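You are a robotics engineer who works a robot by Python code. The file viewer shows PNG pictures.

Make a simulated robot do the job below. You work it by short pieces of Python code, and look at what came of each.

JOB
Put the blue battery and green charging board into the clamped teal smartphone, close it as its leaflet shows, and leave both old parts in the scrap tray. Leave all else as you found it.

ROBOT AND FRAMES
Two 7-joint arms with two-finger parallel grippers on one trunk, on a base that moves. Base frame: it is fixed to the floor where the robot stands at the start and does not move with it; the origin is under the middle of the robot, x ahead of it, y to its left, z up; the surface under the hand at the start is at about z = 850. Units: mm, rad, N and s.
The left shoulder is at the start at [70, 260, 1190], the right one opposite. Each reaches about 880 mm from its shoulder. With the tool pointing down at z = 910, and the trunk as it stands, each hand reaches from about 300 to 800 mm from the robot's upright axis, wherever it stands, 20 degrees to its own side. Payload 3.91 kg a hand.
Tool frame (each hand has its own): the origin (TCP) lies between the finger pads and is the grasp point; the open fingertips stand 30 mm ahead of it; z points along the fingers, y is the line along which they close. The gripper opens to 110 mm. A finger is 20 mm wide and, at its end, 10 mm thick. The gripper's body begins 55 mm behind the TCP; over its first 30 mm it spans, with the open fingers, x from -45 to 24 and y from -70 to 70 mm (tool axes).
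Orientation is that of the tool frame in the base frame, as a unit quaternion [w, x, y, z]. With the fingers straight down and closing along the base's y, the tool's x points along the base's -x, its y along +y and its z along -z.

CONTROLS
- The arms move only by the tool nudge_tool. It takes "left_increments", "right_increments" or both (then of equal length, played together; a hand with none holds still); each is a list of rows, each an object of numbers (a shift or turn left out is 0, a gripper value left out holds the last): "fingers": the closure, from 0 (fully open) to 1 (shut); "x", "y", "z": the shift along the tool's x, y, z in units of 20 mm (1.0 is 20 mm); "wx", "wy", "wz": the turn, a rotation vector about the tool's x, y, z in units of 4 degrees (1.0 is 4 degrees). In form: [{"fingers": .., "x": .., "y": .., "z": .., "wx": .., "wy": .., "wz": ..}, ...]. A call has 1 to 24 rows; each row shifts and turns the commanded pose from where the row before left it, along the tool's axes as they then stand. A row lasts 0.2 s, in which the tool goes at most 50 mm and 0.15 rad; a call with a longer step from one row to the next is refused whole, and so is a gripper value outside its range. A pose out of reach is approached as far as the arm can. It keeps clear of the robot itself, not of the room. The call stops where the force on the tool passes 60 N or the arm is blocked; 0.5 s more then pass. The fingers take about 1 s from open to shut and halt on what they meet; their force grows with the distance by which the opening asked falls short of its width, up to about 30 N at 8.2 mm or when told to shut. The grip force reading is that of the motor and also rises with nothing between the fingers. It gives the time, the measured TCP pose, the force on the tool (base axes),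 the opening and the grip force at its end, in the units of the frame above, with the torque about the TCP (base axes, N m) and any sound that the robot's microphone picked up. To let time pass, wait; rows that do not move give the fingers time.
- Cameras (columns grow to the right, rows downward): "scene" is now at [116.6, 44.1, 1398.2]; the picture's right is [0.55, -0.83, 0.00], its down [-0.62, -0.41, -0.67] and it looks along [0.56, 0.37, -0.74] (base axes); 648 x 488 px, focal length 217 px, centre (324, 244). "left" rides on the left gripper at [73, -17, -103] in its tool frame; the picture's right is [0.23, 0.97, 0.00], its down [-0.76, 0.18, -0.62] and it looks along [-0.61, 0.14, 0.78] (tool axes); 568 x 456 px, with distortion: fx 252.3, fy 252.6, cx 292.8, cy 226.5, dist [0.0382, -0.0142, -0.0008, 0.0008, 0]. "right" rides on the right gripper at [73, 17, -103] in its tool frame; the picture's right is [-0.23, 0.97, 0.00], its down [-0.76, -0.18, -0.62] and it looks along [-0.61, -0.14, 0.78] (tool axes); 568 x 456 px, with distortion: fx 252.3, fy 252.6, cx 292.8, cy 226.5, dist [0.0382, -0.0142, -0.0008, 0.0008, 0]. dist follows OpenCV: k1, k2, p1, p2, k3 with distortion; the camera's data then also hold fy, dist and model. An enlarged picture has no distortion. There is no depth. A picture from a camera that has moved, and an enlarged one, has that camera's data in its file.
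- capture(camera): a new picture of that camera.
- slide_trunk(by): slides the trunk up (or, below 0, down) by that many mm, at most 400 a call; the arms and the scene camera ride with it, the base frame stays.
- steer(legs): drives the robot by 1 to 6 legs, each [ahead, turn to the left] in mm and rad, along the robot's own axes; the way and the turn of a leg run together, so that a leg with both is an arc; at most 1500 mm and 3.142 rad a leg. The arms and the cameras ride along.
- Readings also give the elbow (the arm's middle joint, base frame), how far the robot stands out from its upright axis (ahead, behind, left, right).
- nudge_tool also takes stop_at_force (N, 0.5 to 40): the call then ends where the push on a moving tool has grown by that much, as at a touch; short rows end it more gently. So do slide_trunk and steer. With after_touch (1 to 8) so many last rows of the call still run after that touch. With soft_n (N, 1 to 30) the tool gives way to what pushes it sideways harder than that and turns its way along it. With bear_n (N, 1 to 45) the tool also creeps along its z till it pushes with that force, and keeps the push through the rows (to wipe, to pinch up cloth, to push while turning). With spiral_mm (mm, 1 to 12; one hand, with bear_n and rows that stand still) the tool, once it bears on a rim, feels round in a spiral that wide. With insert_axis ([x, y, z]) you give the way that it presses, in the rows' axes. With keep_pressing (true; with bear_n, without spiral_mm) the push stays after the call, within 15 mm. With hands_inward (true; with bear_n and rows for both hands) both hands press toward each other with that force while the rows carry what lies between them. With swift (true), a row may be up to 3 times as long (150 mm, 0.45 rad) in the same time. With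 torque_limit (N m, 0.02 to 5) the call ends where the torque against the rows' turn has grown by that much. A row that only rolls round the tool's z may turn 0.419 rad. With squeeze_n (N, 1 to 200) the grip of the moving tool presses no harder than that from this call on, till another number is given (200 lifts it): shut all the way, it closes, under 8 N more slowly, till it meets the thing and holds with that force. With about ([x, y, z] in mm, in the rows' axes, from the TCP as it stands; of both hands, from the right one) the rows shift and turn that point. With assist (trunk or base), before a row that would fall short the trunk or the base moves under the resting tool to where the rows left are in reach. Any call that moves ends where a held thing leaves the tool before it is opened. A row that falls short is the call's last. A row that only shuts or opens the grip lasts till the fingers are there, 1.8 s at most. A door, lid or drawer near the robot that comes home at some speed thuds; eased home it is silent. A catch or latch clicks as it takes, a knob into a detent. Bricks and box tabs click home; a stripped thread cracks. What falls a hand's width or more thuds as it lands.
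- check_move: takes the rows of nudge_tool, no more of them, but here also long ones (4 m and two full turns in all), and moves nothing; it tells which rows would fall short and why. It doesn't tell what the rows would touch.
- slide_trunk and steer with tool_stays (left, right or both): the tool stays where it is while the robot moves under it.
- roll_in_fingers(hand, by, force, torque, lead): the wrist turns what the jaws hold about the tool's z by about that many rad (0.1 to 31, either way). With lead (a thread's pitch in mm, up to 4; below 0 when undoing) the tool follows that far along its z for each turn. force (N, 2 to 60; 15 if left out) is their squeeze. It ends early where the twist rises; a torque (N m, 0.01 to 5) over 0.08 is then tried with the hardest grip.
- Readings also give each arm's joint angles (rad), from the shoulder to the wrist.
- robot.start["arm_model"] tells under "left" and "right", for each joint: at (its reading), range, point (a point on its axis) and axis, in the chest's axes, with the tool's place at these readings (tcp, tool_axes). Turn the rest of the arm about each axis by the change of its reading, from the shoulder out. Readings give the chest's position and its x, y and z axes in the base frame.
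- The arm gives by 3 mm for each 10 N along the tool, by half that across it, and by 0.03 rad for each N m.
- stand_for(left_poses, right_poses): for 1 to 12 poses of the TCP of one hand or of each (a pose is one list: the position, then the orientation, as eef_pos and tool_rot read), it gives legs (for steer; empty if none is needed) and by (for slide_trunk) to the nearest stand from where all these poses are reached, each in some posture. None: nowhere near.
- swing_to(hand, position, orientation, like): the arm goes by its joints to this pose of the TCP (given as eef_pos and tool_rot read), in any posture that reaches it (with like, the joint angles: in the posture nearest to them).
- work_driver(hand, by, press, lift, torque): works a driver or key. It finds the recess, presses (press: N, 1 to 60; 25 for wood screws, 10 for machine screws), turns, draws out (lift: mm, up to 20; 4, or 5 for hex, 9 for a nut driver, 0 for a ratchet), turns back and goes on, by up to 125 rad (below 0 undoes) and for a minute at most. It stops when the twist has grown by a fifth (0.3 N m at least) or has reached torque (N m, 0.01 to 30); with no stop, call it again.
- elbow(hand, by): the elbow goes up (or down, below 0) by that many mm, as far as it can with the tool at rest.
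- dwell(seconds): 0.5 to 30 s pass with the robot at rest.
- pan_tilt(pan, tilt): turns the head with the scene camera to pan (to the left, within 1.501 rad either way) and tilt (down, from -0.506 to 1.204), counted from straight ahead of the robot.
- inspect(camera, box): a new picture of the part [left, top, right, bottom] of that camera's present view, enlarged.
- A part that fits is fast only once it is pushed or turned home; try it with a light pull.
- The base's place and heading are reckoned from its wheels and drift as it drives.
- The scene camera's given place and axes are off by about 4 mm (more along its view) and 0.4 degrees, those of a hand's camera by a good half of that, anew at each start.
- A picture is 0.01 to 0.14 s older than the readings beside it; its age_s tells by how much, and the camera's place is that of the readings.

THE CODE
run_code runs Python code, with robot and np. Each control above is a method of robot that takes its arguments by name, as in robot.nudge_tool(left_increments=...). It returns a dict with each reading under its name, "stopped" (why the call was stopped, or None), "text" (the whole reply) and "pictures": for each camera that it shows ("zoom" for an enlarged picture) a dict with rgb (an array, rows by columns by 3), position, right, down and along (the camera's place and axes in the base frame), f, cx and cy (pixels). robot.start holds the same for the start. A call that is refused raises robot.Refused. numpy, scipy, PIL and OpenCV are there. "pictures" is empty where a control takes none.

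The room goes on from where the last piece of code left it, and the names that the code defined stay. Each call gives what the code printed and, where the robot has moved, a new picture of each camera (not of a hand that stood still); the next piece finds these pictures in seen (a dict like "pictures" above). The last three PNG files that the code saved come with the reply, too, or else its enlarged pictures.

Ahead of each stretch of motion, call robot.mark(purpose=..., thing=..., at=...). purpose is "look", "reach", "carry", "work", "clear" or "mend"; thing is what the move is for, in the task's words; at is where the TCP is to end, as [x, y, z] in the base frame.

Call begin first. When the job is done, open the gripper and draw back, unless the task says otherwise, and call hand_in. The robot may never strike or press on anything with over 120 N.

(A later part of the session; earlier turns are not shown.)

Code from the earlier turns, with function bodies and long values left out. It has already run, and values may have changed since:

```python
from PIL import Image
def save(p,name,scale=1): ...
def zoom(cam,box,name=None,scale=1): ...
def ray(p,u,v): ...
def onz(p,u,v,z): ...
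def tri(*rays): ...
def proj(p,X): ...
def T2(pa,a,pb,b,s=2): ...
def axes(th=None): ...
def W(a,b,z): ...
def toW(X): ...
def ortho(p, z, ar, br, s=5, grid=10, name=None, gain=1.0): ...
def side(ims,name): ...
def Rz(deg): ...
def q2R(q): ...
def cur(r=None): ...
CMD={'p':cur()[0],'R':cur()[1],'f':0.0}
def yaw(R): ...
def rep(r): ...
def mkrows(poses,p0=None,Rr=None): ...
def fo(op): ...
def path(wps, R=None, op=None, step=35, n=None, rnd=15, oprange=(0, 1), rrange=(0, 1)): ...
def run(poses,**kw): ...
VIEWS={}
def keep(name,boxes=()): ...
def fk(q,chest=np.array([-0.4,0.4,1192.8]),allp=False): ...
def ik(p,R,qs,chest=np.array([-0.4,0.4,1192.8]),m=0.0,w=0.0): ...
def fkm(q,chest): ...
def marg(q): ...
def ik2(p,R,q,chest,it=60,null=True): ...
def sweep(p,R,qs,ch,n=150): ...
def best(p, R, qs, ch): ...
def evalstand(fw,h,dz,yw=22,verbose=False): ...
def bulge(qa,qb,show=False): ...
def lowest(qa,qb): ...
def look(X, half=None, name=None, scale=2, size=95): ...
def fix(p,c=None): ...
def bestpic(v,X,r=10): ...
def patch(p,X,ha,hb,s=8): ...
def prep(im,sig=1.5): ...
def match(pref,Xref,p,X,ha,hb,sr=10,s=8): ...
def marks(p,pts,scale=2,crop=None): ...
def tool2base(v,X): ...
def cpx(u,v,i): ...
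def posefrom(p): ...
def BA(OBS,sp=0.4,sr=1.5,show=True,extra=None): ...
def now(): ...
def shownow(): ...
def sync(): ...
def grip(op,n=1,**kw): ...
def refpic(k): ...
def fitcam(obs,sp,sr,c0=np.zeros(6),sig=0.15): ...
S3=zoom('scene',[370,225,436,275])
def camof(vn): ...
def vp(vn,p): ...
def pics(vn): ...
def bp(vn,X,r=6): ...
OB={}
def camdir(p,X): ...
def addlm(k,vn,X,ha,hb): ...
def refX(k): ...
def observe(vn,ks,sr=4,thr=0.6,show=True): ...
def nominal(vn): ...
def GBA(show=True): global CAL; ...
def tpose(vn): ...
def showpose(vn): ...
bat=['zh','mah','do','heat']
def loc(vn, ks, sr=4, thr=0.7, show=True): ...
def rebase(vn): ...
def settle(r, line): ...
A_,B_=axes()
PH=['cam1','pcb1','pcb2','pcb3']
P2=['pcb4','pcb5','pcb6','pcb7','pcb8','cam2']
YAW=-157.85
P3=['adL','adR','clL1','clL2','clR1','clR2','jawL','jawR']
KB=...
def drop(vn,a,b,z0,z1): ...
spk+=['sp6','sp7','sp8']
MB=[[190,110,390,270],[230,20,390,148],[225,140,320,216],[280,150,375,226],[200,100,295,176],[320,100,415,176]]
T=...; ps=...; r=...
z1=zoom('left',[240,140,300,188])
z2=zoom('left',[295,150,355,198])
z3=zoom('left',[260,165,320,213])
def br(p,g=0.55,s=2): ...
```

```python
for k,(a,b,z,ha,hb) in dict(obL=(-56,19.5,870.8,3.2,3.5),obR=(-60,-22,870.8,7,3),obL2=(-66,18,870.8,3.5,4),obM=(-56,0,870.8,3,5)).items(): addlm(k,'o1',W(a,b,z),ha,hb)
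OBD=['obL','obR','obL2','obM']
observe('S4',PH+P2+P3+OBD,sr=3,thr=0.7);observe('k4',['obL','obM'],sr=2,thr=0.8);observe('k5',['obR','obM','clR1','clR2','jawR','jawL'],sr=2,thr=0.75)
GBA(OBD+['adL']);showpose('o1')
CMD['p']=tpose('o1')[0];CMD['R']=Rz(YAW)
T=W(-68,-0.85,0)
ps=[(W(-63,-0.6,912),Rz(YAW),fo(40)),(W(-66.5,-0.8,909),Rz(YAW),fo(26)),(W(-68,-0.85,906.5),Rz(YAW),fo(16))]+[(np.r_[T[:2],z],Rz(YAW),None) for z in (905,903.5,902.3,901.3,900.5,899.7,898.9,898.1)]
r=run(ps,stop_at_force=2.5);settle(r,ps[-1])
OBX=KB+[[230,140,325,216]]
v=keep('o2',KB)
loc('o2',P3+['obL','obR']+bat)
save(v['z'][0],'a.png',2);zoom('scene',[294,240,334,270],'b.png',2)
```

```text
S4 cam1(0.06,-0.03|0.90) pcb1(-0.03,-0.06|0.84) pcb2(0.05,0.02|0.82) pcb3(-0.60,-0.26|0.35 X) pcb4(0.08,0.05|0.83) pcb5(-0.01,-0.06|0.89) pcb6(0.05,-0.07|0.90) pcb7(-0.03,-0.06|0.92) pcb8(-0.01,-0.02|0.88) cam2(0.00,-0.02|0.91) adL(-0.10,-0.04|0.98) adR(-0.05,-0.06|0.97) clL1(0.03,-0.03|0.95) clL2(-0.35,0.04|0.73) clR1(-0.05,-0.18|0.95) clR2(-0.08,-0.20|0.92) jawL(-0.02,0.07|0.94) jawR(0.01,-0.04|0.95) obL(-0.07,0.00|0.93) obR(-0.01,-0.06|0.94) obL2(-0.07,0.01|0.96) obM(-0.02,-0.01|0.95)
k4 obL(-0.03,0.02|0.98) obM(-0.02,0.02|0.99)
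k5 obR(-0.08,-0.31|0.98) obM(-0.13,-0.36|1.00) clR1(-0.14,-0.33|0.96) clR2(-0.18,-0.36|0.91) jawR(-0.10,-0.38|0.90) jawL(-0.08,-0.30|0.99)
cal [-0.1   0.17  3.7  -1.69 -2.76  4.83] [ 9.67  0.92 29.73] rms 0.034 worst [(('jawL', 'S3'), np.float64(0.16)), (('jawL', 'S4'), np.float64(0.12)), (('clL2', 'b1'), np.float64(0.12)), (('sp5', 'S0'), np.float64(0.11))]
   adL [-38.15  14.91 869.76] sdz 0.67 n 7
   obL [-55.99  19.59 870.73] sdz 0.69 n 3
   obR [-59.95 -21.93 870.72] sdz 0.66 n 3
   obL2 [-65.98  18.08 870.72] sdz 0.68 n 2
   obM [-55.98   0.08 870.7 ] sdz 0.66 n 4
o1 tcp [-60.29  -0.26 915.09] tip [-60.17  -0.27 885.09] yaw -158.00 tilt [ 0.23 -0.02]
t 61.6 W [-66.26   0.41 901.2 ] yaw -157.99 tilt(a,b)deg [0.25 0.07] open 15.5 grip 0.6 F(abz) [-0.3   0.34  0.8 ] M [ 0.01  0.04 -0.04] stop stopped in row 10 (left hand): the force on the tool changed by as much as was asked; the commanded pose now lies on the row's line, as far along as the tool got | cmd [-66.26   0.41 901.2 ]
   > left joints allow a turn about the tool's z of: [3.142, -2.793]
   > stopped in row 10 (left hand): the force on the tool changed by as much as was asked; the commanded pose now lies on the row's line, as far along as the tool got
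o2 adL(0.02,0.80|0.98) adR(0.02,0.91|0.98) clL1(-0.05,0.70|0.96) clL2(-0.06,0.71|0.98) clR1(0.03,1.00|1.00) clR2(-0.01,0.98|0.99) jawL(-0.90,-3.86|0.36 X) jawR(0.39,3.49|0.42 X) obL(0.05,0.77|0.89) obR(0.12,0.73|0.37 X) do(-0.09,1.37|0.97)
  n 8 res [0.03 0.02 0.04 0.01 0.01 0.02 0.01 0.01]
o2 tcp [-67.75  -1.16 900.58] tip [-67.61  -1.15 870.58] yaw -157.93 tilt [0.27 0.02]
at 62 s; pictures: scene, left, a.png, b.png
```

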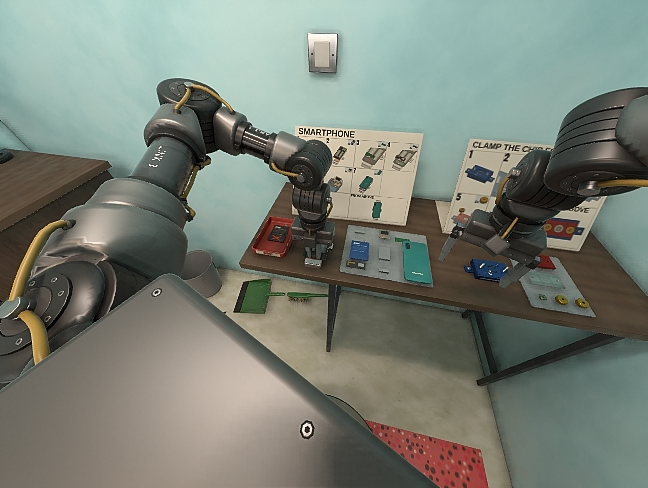

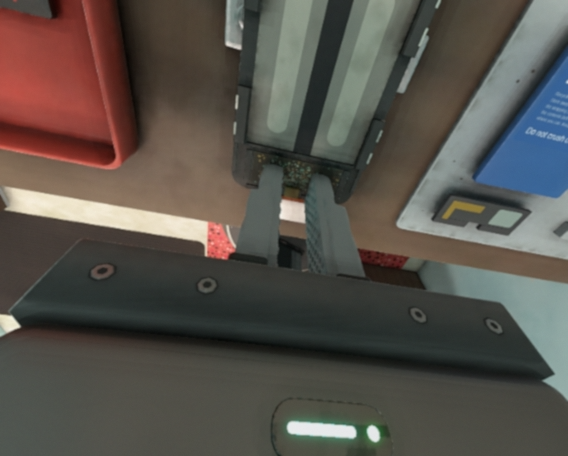

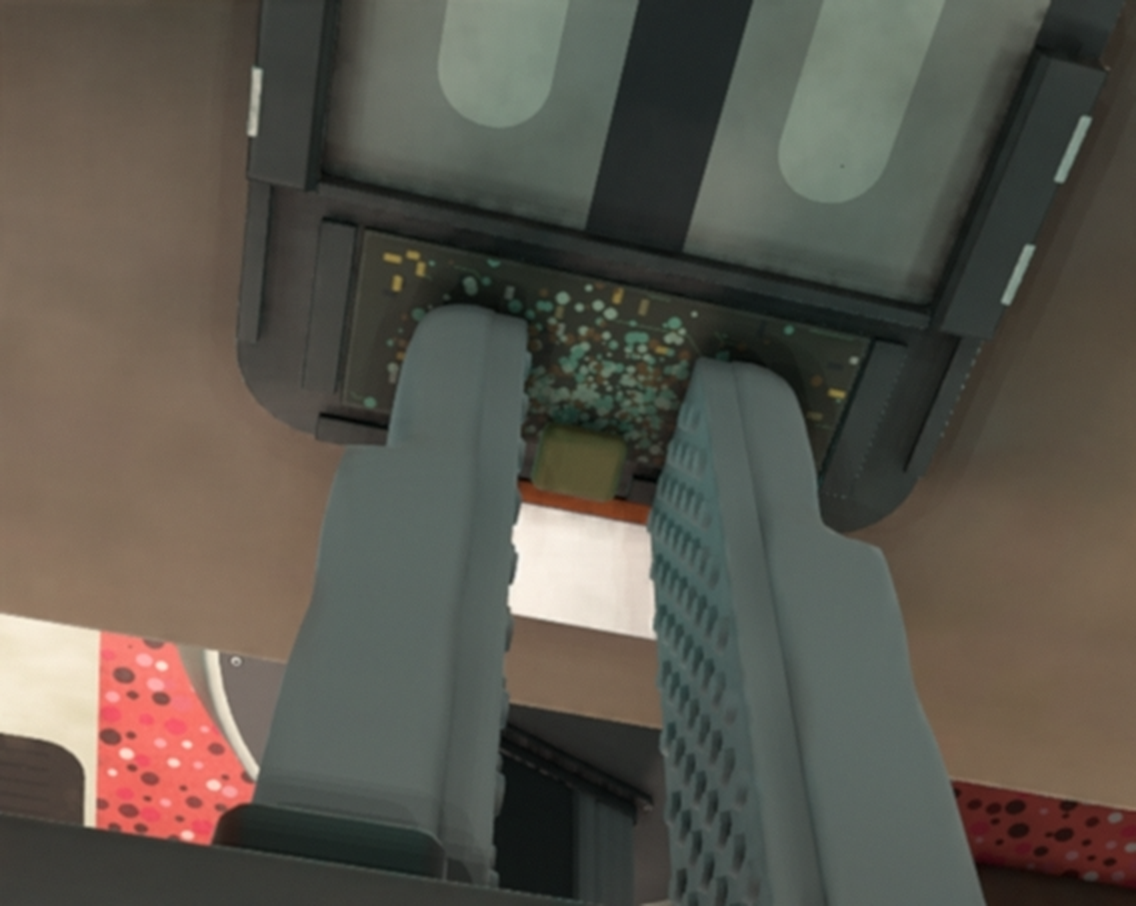

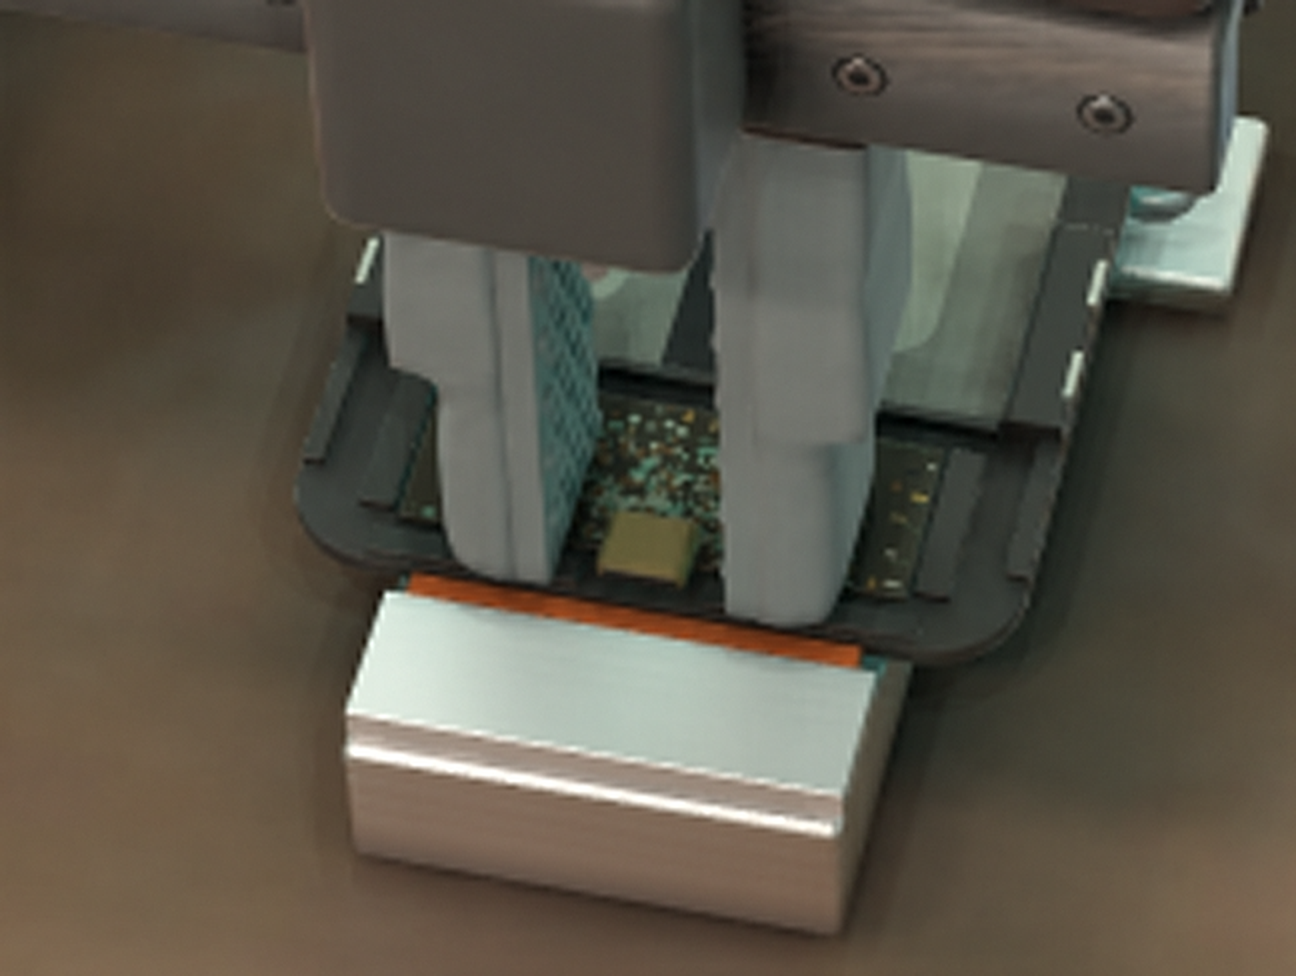

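```python
CMD['p']=tpose('o2')[0];CMD['R']=Rz(YAW)
T=CMD['p']+0.3*B_+[0,0,0.05]
r=run([(T,Rz(YAW),None),(T,Rz(YAW),1.0)])
v=keep('o3',KB)
loc('o3',['adL','adR','clL1','clL2','clR1','clR2']+bat);observe('o3',['obL','obM','obR'])
for k in OBD: OB.pop((k,'o3'),None)
robot.mark(purpose='work',thing='old charging board',at=(CMD['p']+[0,0,20]).tolist())
if 6<r['left_opening']<11:
    ps=[(CMD['p']+[0,0,dz],CMD['R'],None) for dz in (1.5,3,4.5,6,8,11,15,20)]
    r=run(ps,stop_at_force=24);settle(r,ps[-1])
    v=keep('o4',KB)
    loc('o4',['adL','adR','clL1','clL2','clR1','clR2']+bat)
save(v['z'][0],'a.png',2);zoom('scene',[294,236,338,270],'b.png',2)
```

```text
t 62.2 W [-66.24   0.73 901.2 ] yaw -157.99 tilt(a,b)deg [0.25 0.07] open 7.8 grip 29.8 F(abz) [-0.3 -0.2  0.8] M [ 0.01 -0.   -0.02] stop None | cmd [-67.75  -0.86 900.63]
   > left joints allow a turn about the tool's z of: [3.142, -2.793]
o3 adL(-0.05,0.81|0.98) adR(-0.05,0.90|0.99) clL1(-0.11,0.71|0.96) clL2(-0.12,0.72|0.99) clR1(-0.03,0.99|1.00) clR2(-0.07,0.96|0.99) do(-0.15,1.33|0.97)
  n 7 res [0.03 0.02 0.04 0.01 0.02 0.02 0.02]
o3 tcp [-67.66  -0.89 900.6 ] tip [-67.55  -0.87 870.6 ] yaw -157.93 tilt [0.22 0.03]
o3 obL(-0.02,0.01|1.00) obM(-0.03,0.04|0.91) obR(0.01,0.00|0.84)
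t 64.3 W [-66.78  -0.34 920.2 ] yaw -157.99 tilt(a,b)deg [0.25 0.07] open 7.8 grip 29.6 F(abz) [-0.32  0.02  0.  ] M [-0.01  0.03  0.01] stop None | cmd [-67.75  -0.86 920.63]
   > left joints allow a turn about the tool's z of: [3.142, -2.793]
   > heard: pop
o4 adL(-0.30,0.65|0.95) adR(-0.26,0.65|0.99) clL1(-0.40,0.61|0.96) clL2(-0.31,0.60|0.98) clR1(-0.26,0.66|0.99) clR2(-0.24,0.66|0.99) do(-0.16,0.71|0.97) heat(-0.11,0.73|0.98)
  n 8 res [0.03 0.01 0.06 0.04 0.02 0.01 0.01 0.02]
o4 tcp [-67.8   -1.84 919.81] tip [-67.65  -1.8  889.81] yaw -157.92 tilt [0.27 0.07]
at 64 s; pictures: scene, left, a.png, b.png
```

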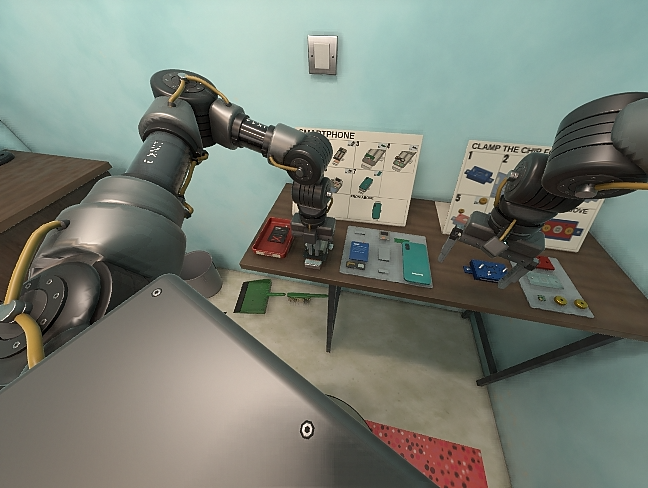

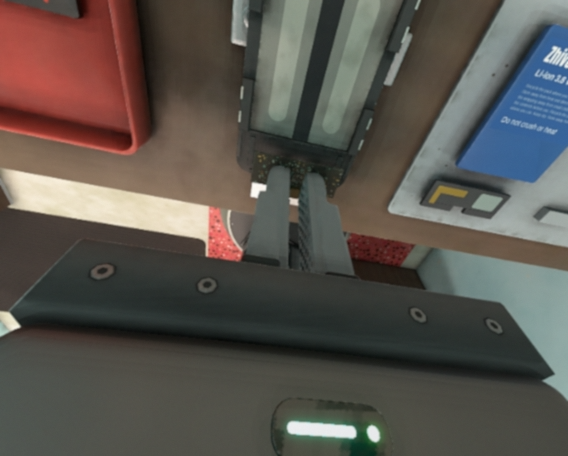

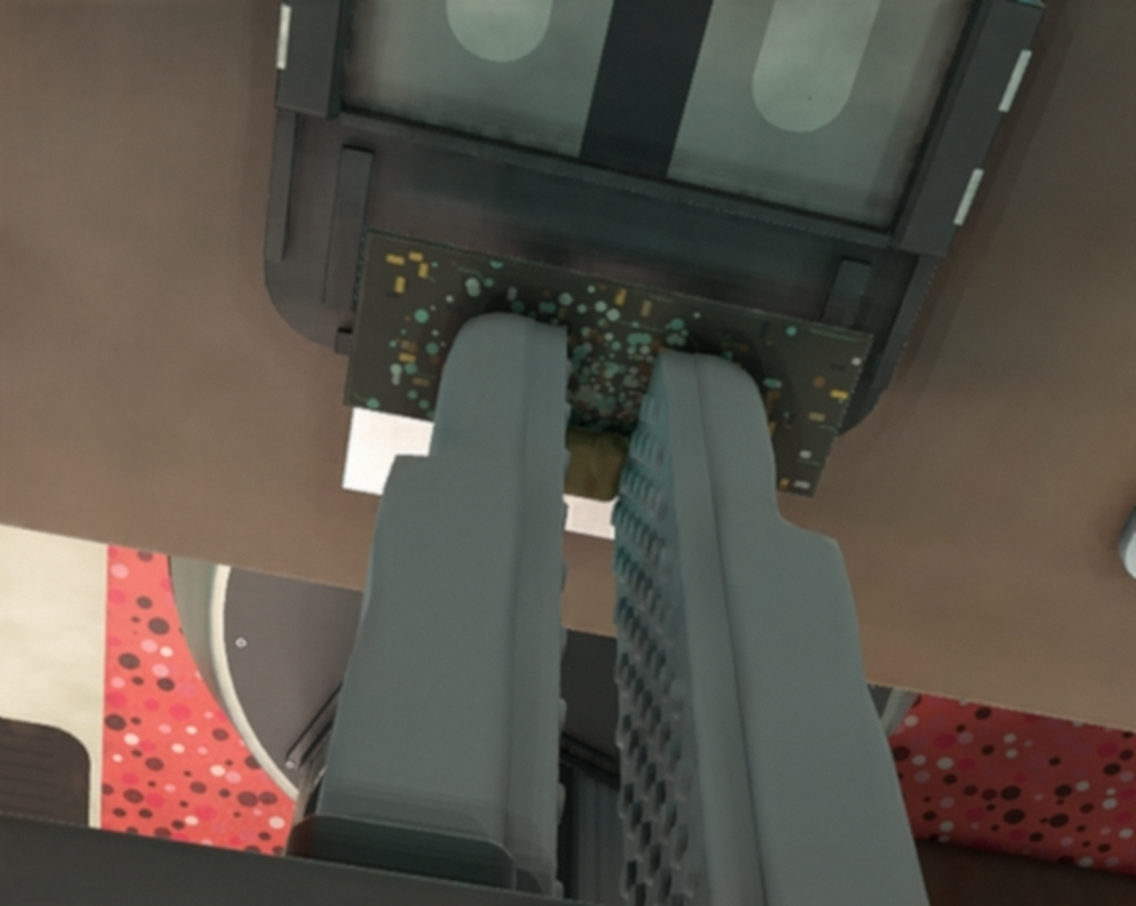

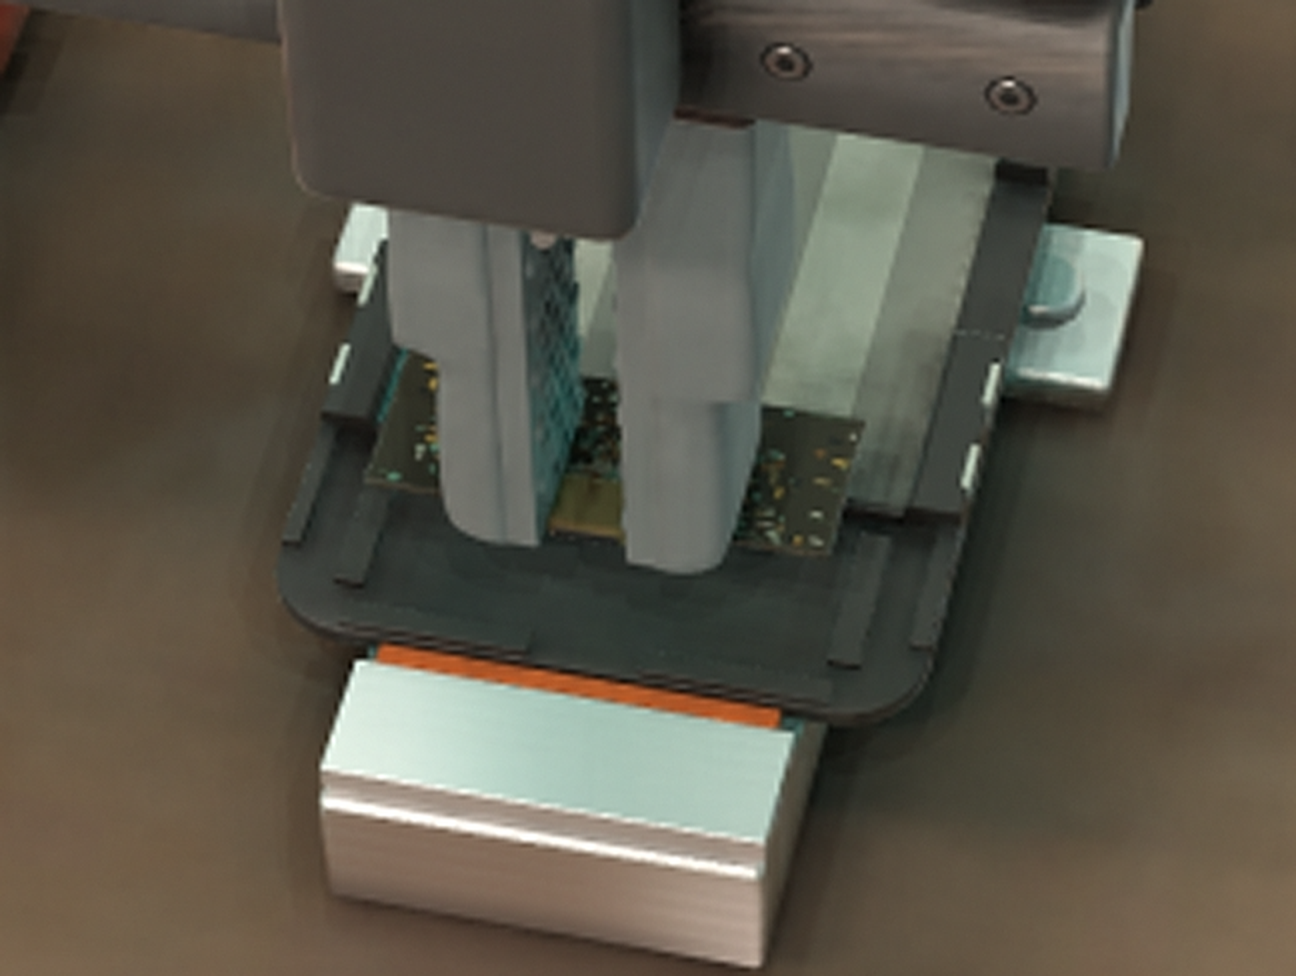

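```python
CMD['p']=tpose('o4')[0];CMD['R']=Rz(YAW)
robot.mark(purpose='carry',thing='old charging board',at=W(-53,146,884.3).tolist())
ps=path([W(-53,146,921),W(-53,146,891)],step=42,rnd=18)
c=robot.check_move(left_increments=mkrows(ps))['text'];print(c)
r=run(ps)
ps=[(W(-53,146,z),CMD['R'],None) for z in (888,886,884.8,883.6,882.4,881.2,880)]
r=run(ps,stop_at_force=3);settle(r,ps[-1])
if r['stopped']:
    robot.mark(purpose='clear',thing='old charging board',at=W(-53,146,920).tolist())
    r=grip(18)
zoom('scene',[240,205,350,275],'a.png',2)
zoom('left',[190,110,390,270],'b.png',2)
ortho(vp('s8',VIEWS['s8']['z'][3]),854.1,(50,100),(-305,-235),s=14,grid=5,name='c.png')
```

```text
every row is in reach
t 65.9 W [-52.86 148.23 893.4 ] yaw -157.99 tilt(a,b)deg [0.07 0.34] open 7.8 grip 29.9 F(abz) [-0.61 -0.18  0.2 ] M [-0.   -0.01  0.01] stop None | cmd [-53. 146. 891.]
   > left joints allow a turn about the tool's z of: [2.618, -3.316]
t 67.9 W [-51.93 147.86 886.  ] yaw -157.85 tilt(a,b)deg [0.18 0.32] open 7.8 grip 30.2 F(abz) [0.34 0.3  0.5 ] M [ 0.01 -0.03 -0.05] stop stopped in row 7 (left hand): the force on the tool changed by as much as was asked; the commanded pose now lies on the row's line, as far along as the tool got | cmd [-51.93 147.86 886.  ]
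   > left joints allow a turn about the tool's z of: [2.618, -3.316]
   > stopped in row 7 (left hand): the force on the tool changed by as much as was asked; the commanded pose now lies on the row's line, as far along as the tool got
t 68.5 W [-51.76 148.01 885.9 ] yaw -157.85 tilt(a,b)deg [0.18 0.32] open 17.9 grip 0.0 F(abz) [ 0.56 -0.23 -0.1 ] M [ 0.02  0.   -0.03] stop None | cmd [-53.   146.   884.93]
   > left joints allow a turn about the tool's z of: [2.618, -3.316]
at 69 s; pictures: scene, left, a.png, b.png, c.png
```

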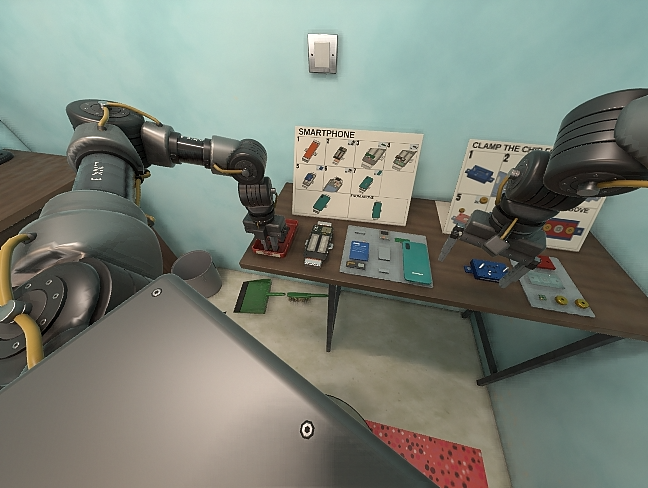

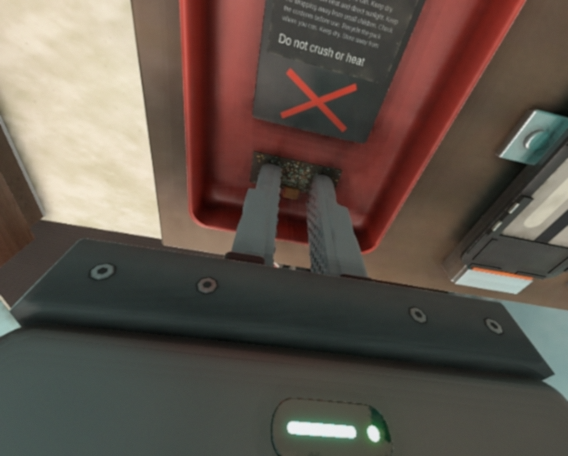

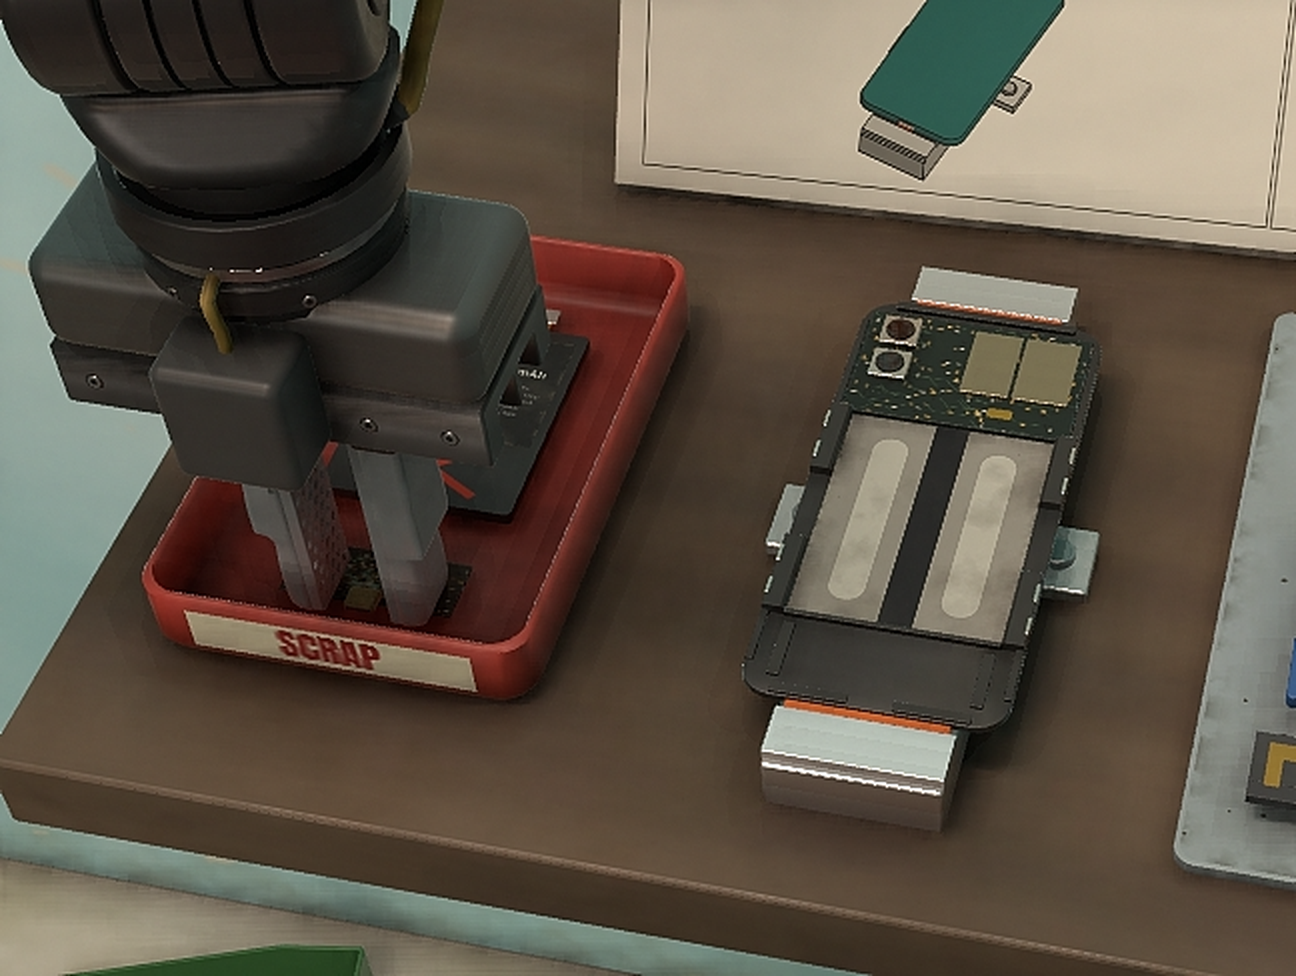

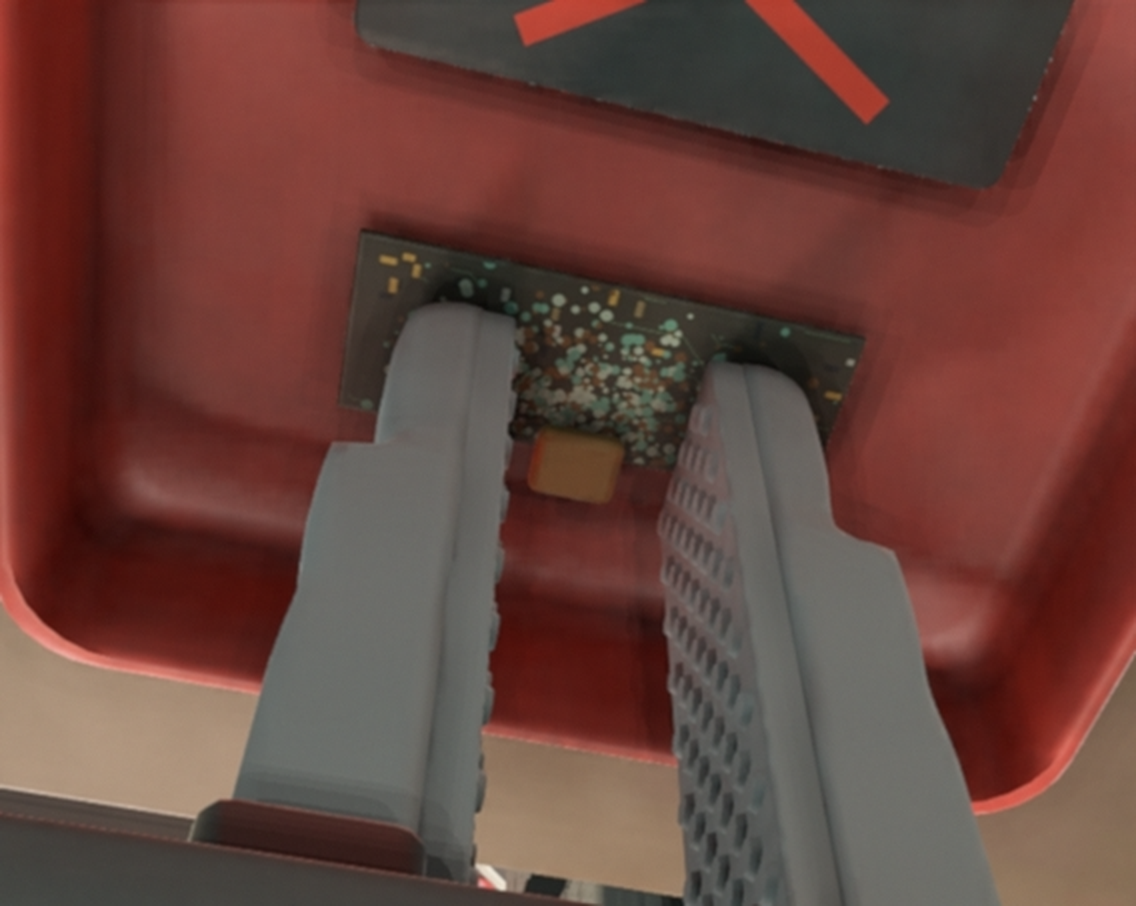

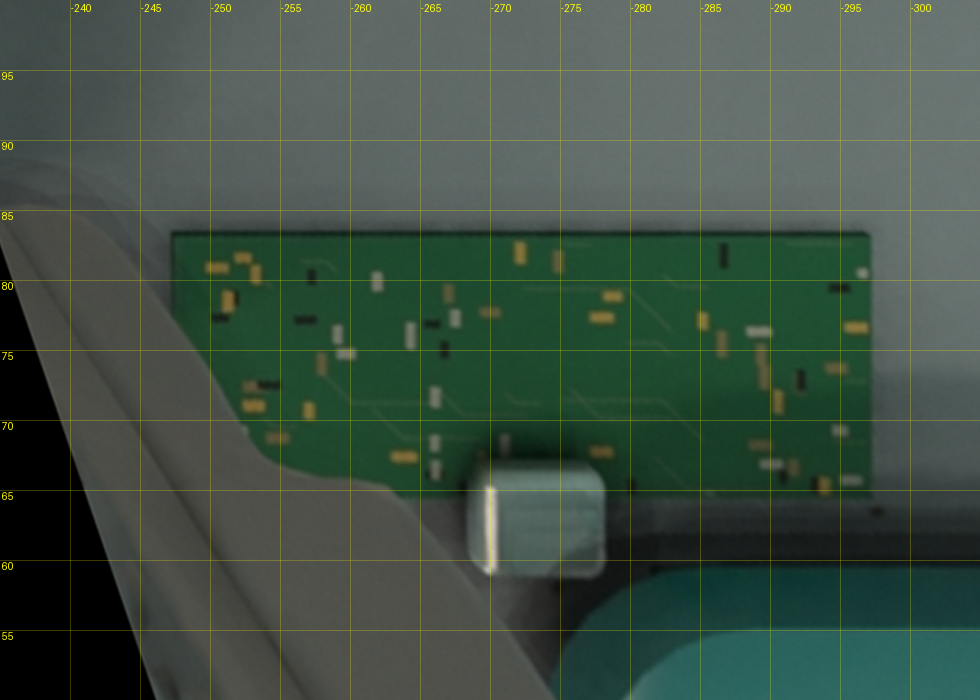

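```python
for k,(a,b,z,ha,hb) in dict(gL=(79,-253,854.1,3.2,4),gR=(75,-292,854.1,6,4.5),gM=(78,-272,854.1,4.5,7)).items(): addlm(k,'s8',W(a,b,z),ha,hb)
addlm('sp9','s8',drop('s8',108.7,-225.7,861.6,853.1),2.5,2.5)
VIEWS['S0']['z'].append(S3)
observe('S0',['gL','gR','gM','sp9'],sr=2.5);observe('s9',['gR','gM','sp9'],sr=2);observe('s10',['gR','sp9'],sr=2)
GBD=['gL','gR','gM']
T=W(74.3,-272.4,905)
robot.mark(purpose='reach',thing='green charging board',at=W(74.3,-272.4,884).tolist())
ps=path([W(-53,146,925),W(68,-252,925),T],Rz(YAW),op=16,step=46,rnd=18)
print(len(ps),robot.check_move(left_increments=mkrows(ps))['text'])
r=run(ps);print(r['left_joint angles'],r['chest position'])
GB=[[190,100,390,260],[235,115,330,191],[285,125,380,201],[130,90,260,195],[330,90,480,210],[20,110,170,230],[250,165,345,241]]
v=keep('g1',GB)
loc('g1',['sp9','sp2','sp3','sp5','sp4','zh','mah']+GBD)
ortho(vp('g1',v['z'][0]),854.1,(50,100),(-305,-235),s=14,grid=5,name='a.png',gain=1.3)
save(v['z'][0],'b.png',2)
```

```text
S0 gL(-0.01,-0.12|0.86) gR(0.19,-0.05|0.68) gM(0.04,-0.07|0.82) sp9(0.29,-0.03|0.94)
s9 gR(0.29,0.06|0.99) gM(0.26,0.06|0.98) sp9(0.18,0.09|0.90)
s10 gR(0.29,-0.10|0.99) sp9(0.19,0.01|0.89)
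14 every row is in reach
t 71.8 W [  74.05 -271.23  902.7 ] yaw -157.85 tilt(a,b)deg [-0.29  0.29] open 16.9 grip 0.0 F(abz) [-0.68  0.71  0.1 ] M [-0.01 -0.02  0.03] stop None | cmd [  74.3 -272.4  905. ]
   > left joints allow a turn about the tool's z of: [2.967, -3.491]
[1.632, -0.234, -2.456, 0.438, -1.162, 0.826, -0.365] [0.5, 0.9, 1188.4]
g1 sp9(0.03,-0.39|0.72) sp2(0.12,-0.64|1.00) sp3(0.13,-0.73|0.99) sp5(0.15,-0.44|0.76) sp4(0.13,-0.82|0.99) zh(0.25,-0.87|1.00) mah(0.30,-0.84|0.84) gL(0.22,-0.34|0.98) gR(0.26,-0.20|0.50 X) gM(0.23,-0.25|0.99)
  n 9 res [0.05 0.03 0.04 0.11 0.01 0.02 0.04 0.03 0.01]
g1 tcp [  73.17 -272.46  901.64] tip [  73.03 -272.23  871.64] yaw -157.99 tilt [-0.27  0.44]
at 72 s; pictures: scene, left, a.png, b.png
```

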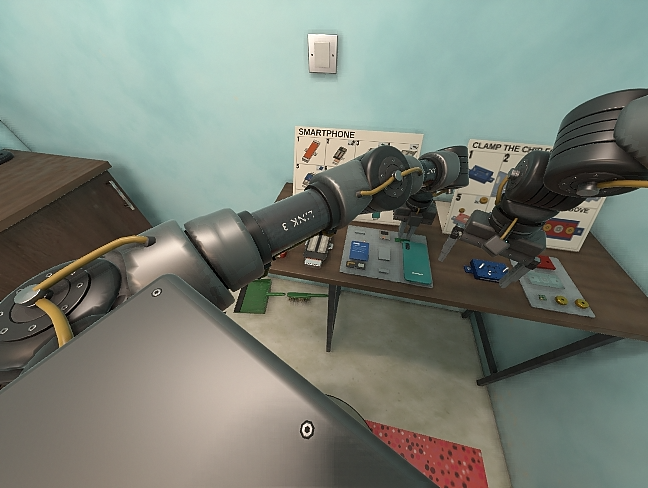

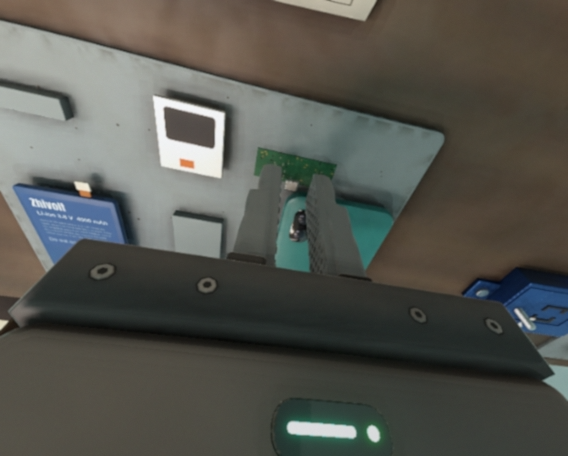

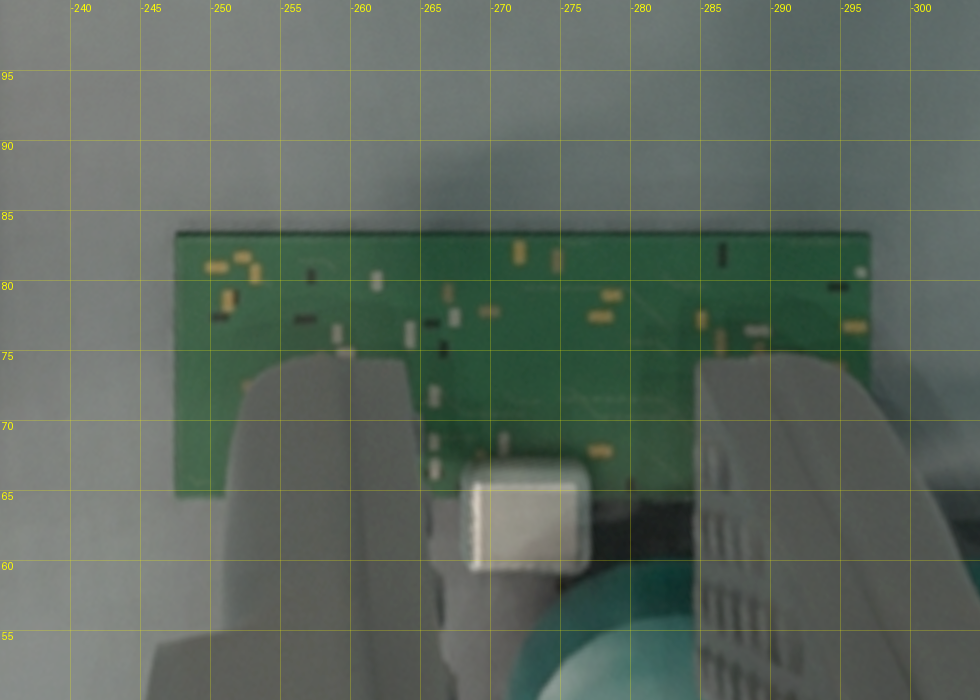

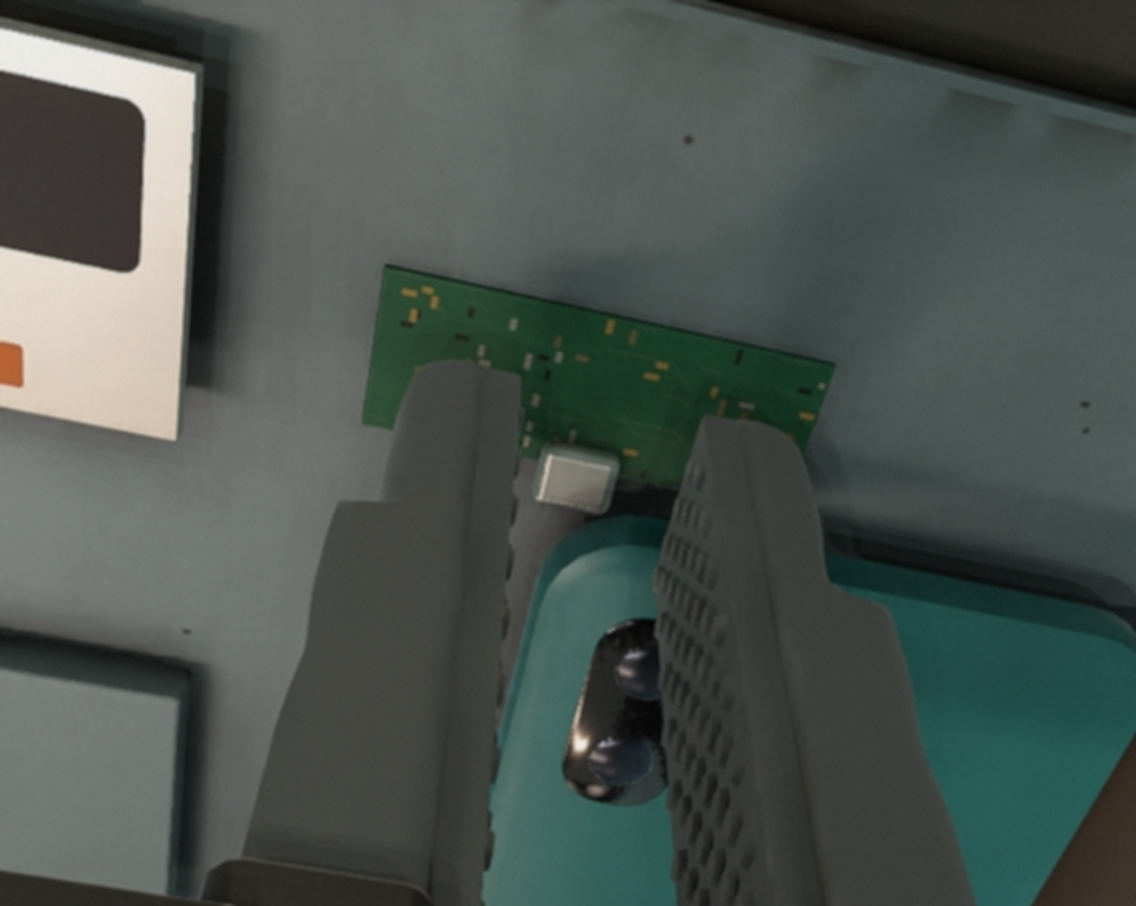

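```python
CMD['p']=tpose('g1')[0];CMD['R']=Rz(YAW)
T=W(74.6,-272.6,0)
ps=[(np.r_[T[:2],z],Rz(YAW),None) for z in (899.5,896,892.5,889.5,887.5)]
print(robot.check_move(left_increments=mkrows(ps+[(np.r_[T[:2],882],Rz(YAW),None)]))['text'])
r=run(ps,stop_at_force=2.5);settle(r,ps[-1])
GB=[[190,100,390,260],[235,115,330,191],[285,125,380,201],[130,90,260,195],[330,90,480,210],[0,110,150,230],[250,165,345,241]]
v=keep('g2',GB)
loc('g2',['sp9','sp2','sp3','sp5','sp4','zh','gL'])
ortho(vp('g2',v['z'][0]),857.5,(50,100),(-305,-235),s=14,grid=5,name='a.png',gain=1.3)
zoom('scene',[385,222,425,252],'b.png',2)
```

```text
every row is in reach
t 73.2 W [  75.9  -273.06  889.6 ] yaw -157.74 tilt(a,b)deg [-0.16  0.38] open 16.9 grip 0.1 F(abz) [-0.17  0.39 -0.8 ] M [-0.03 -0.02  0.02] stop None | cmd [  74.6 -272.6  887.5]
   > left joints allow a turn about the tool's z of: [2.967, -3.491]
g2 sp9(-0.04,-0.30|0.73) sp2(0.01,-0.52|1.00) sp3(0.07,-0.62|0.98) sp5(0.01,-0.27|0.56 X) sp4(0.14,-0.75|1.00) zh(0.18,-0.73|0.79) gL(-0.02,-0.28|0.58 X)
  n 5 res [0.02 0.01 0.02 0.03 0.04]
g2 tcp [  74.27 -272.42  889.15] tip [  74.18 -272.26  859.15] yaw -157.93 tilt [-0.17  0.31]
at 73 s; pictures: scene, left, a.png, b.png
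```

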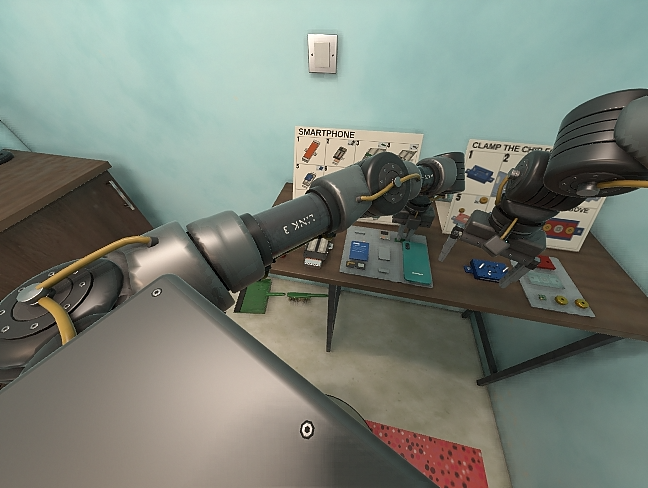

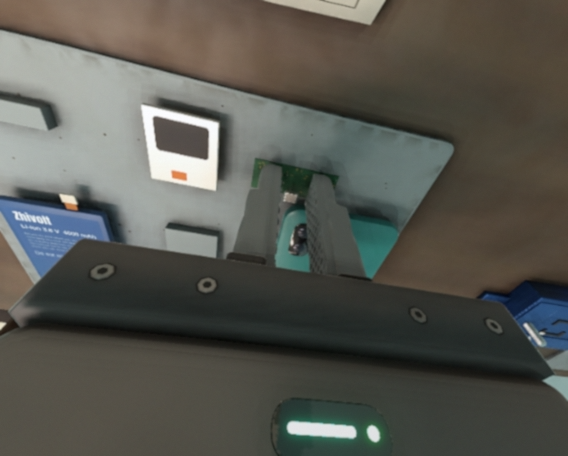

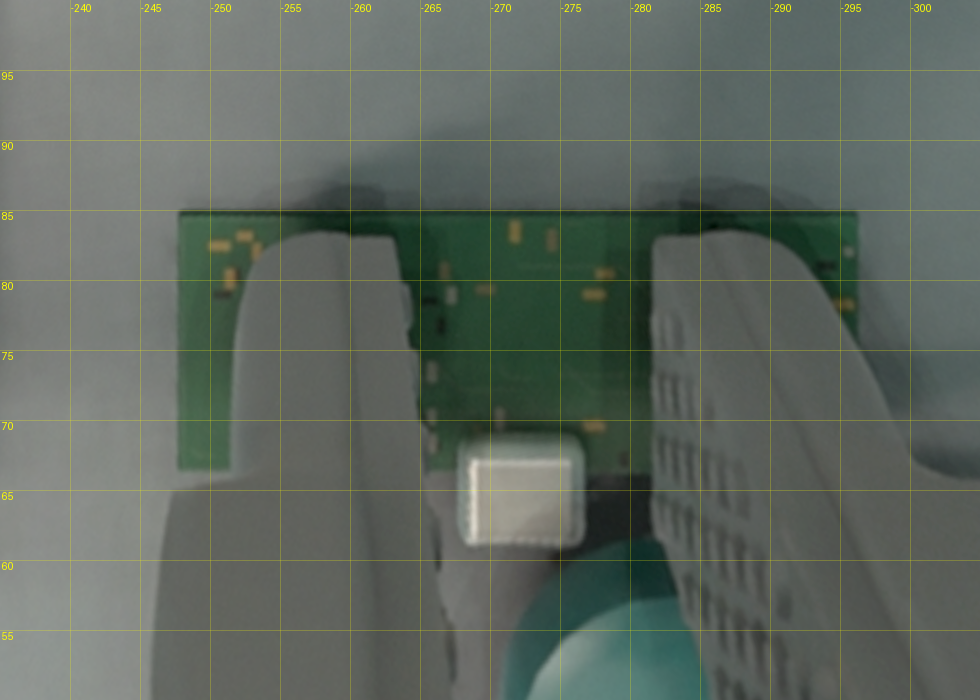

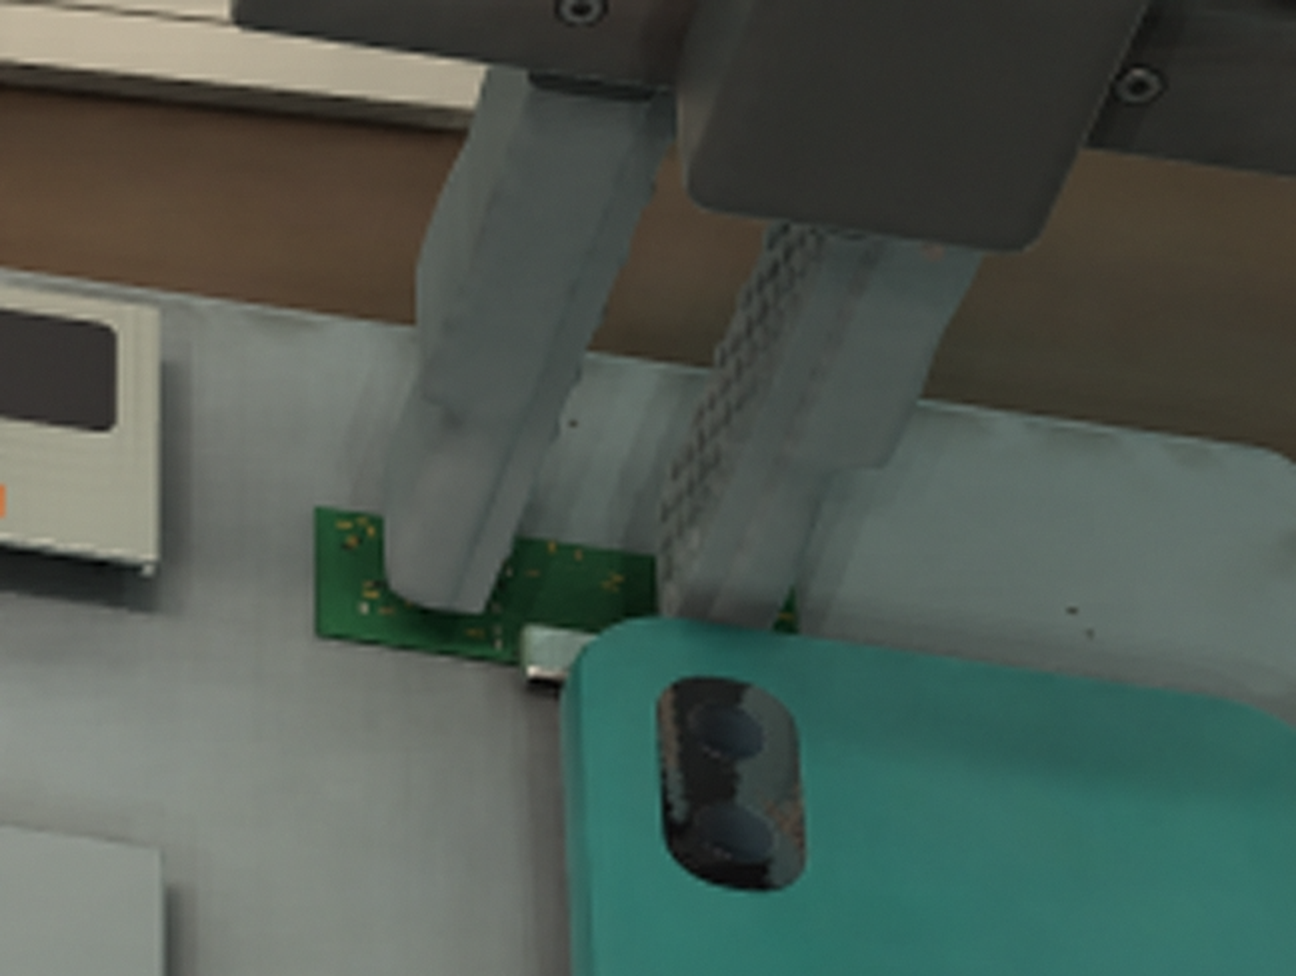

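```python
CMD['p']=tpose('g2')[0];CMD['R']=Rz(YAW)
T=W(73.6,-272.55,0)
ps=[(np.r_[T[:2],z],Rz(YAW),None) for z in (887,885.5,884.5,883.7,882.9,882.1,881.3,880.5)]
r=run(ps,stop_at_force=2.5);settle(r,ps[-1])
v=keep('g3',GB)
loc('g3',['sp9','sp2','sp3','sp5','sp4','zh'])
ortho(vp('g3',v['z'][0]),854.1,(50,100),(-305,-235),s=14,grid=5,name='a.png',gain=1.3)
```

```text
t 74.7 W [  75.15 -270.92  885.2 ] yaw -157.85 tilt(a,b)deg [-0.16  0.38] open 16.9 grip 0.0 F(abz) [0.15 0.37 1.  ] M [-0.01  0.03  0.05] stop stopped in row 5 (left hand): the force on the tool changed by as much as was asked; the commanded pose now lies on the row's line, as far along as the tool got | cmd [  75.15 -270.92  885.2 ]
   > left joints allow a turn about the tool's z of: [2.967, -3.491]
   > stopped in row 5 (left hand): the force on the tool changed by as much as was asked; the commanded pose now lies on the row's line, as far along as the tool got
g3 sp9(1.14,-0.07|0.73) sp2(1.25,-0.53|1.00) sp3(1.31,-0.71|0.97) sp5(1.25,-0.21|0.50 X)
  n 3 res [0.03 0.02 0.01]
g3 tcp [  73.64 -271.89  884.2 ] tip [  73.55 -271.74  854.2 ] yaw -157.93 tilt [-0.17  0.28]
at 75 s; pictures: scene, left, a.png
```

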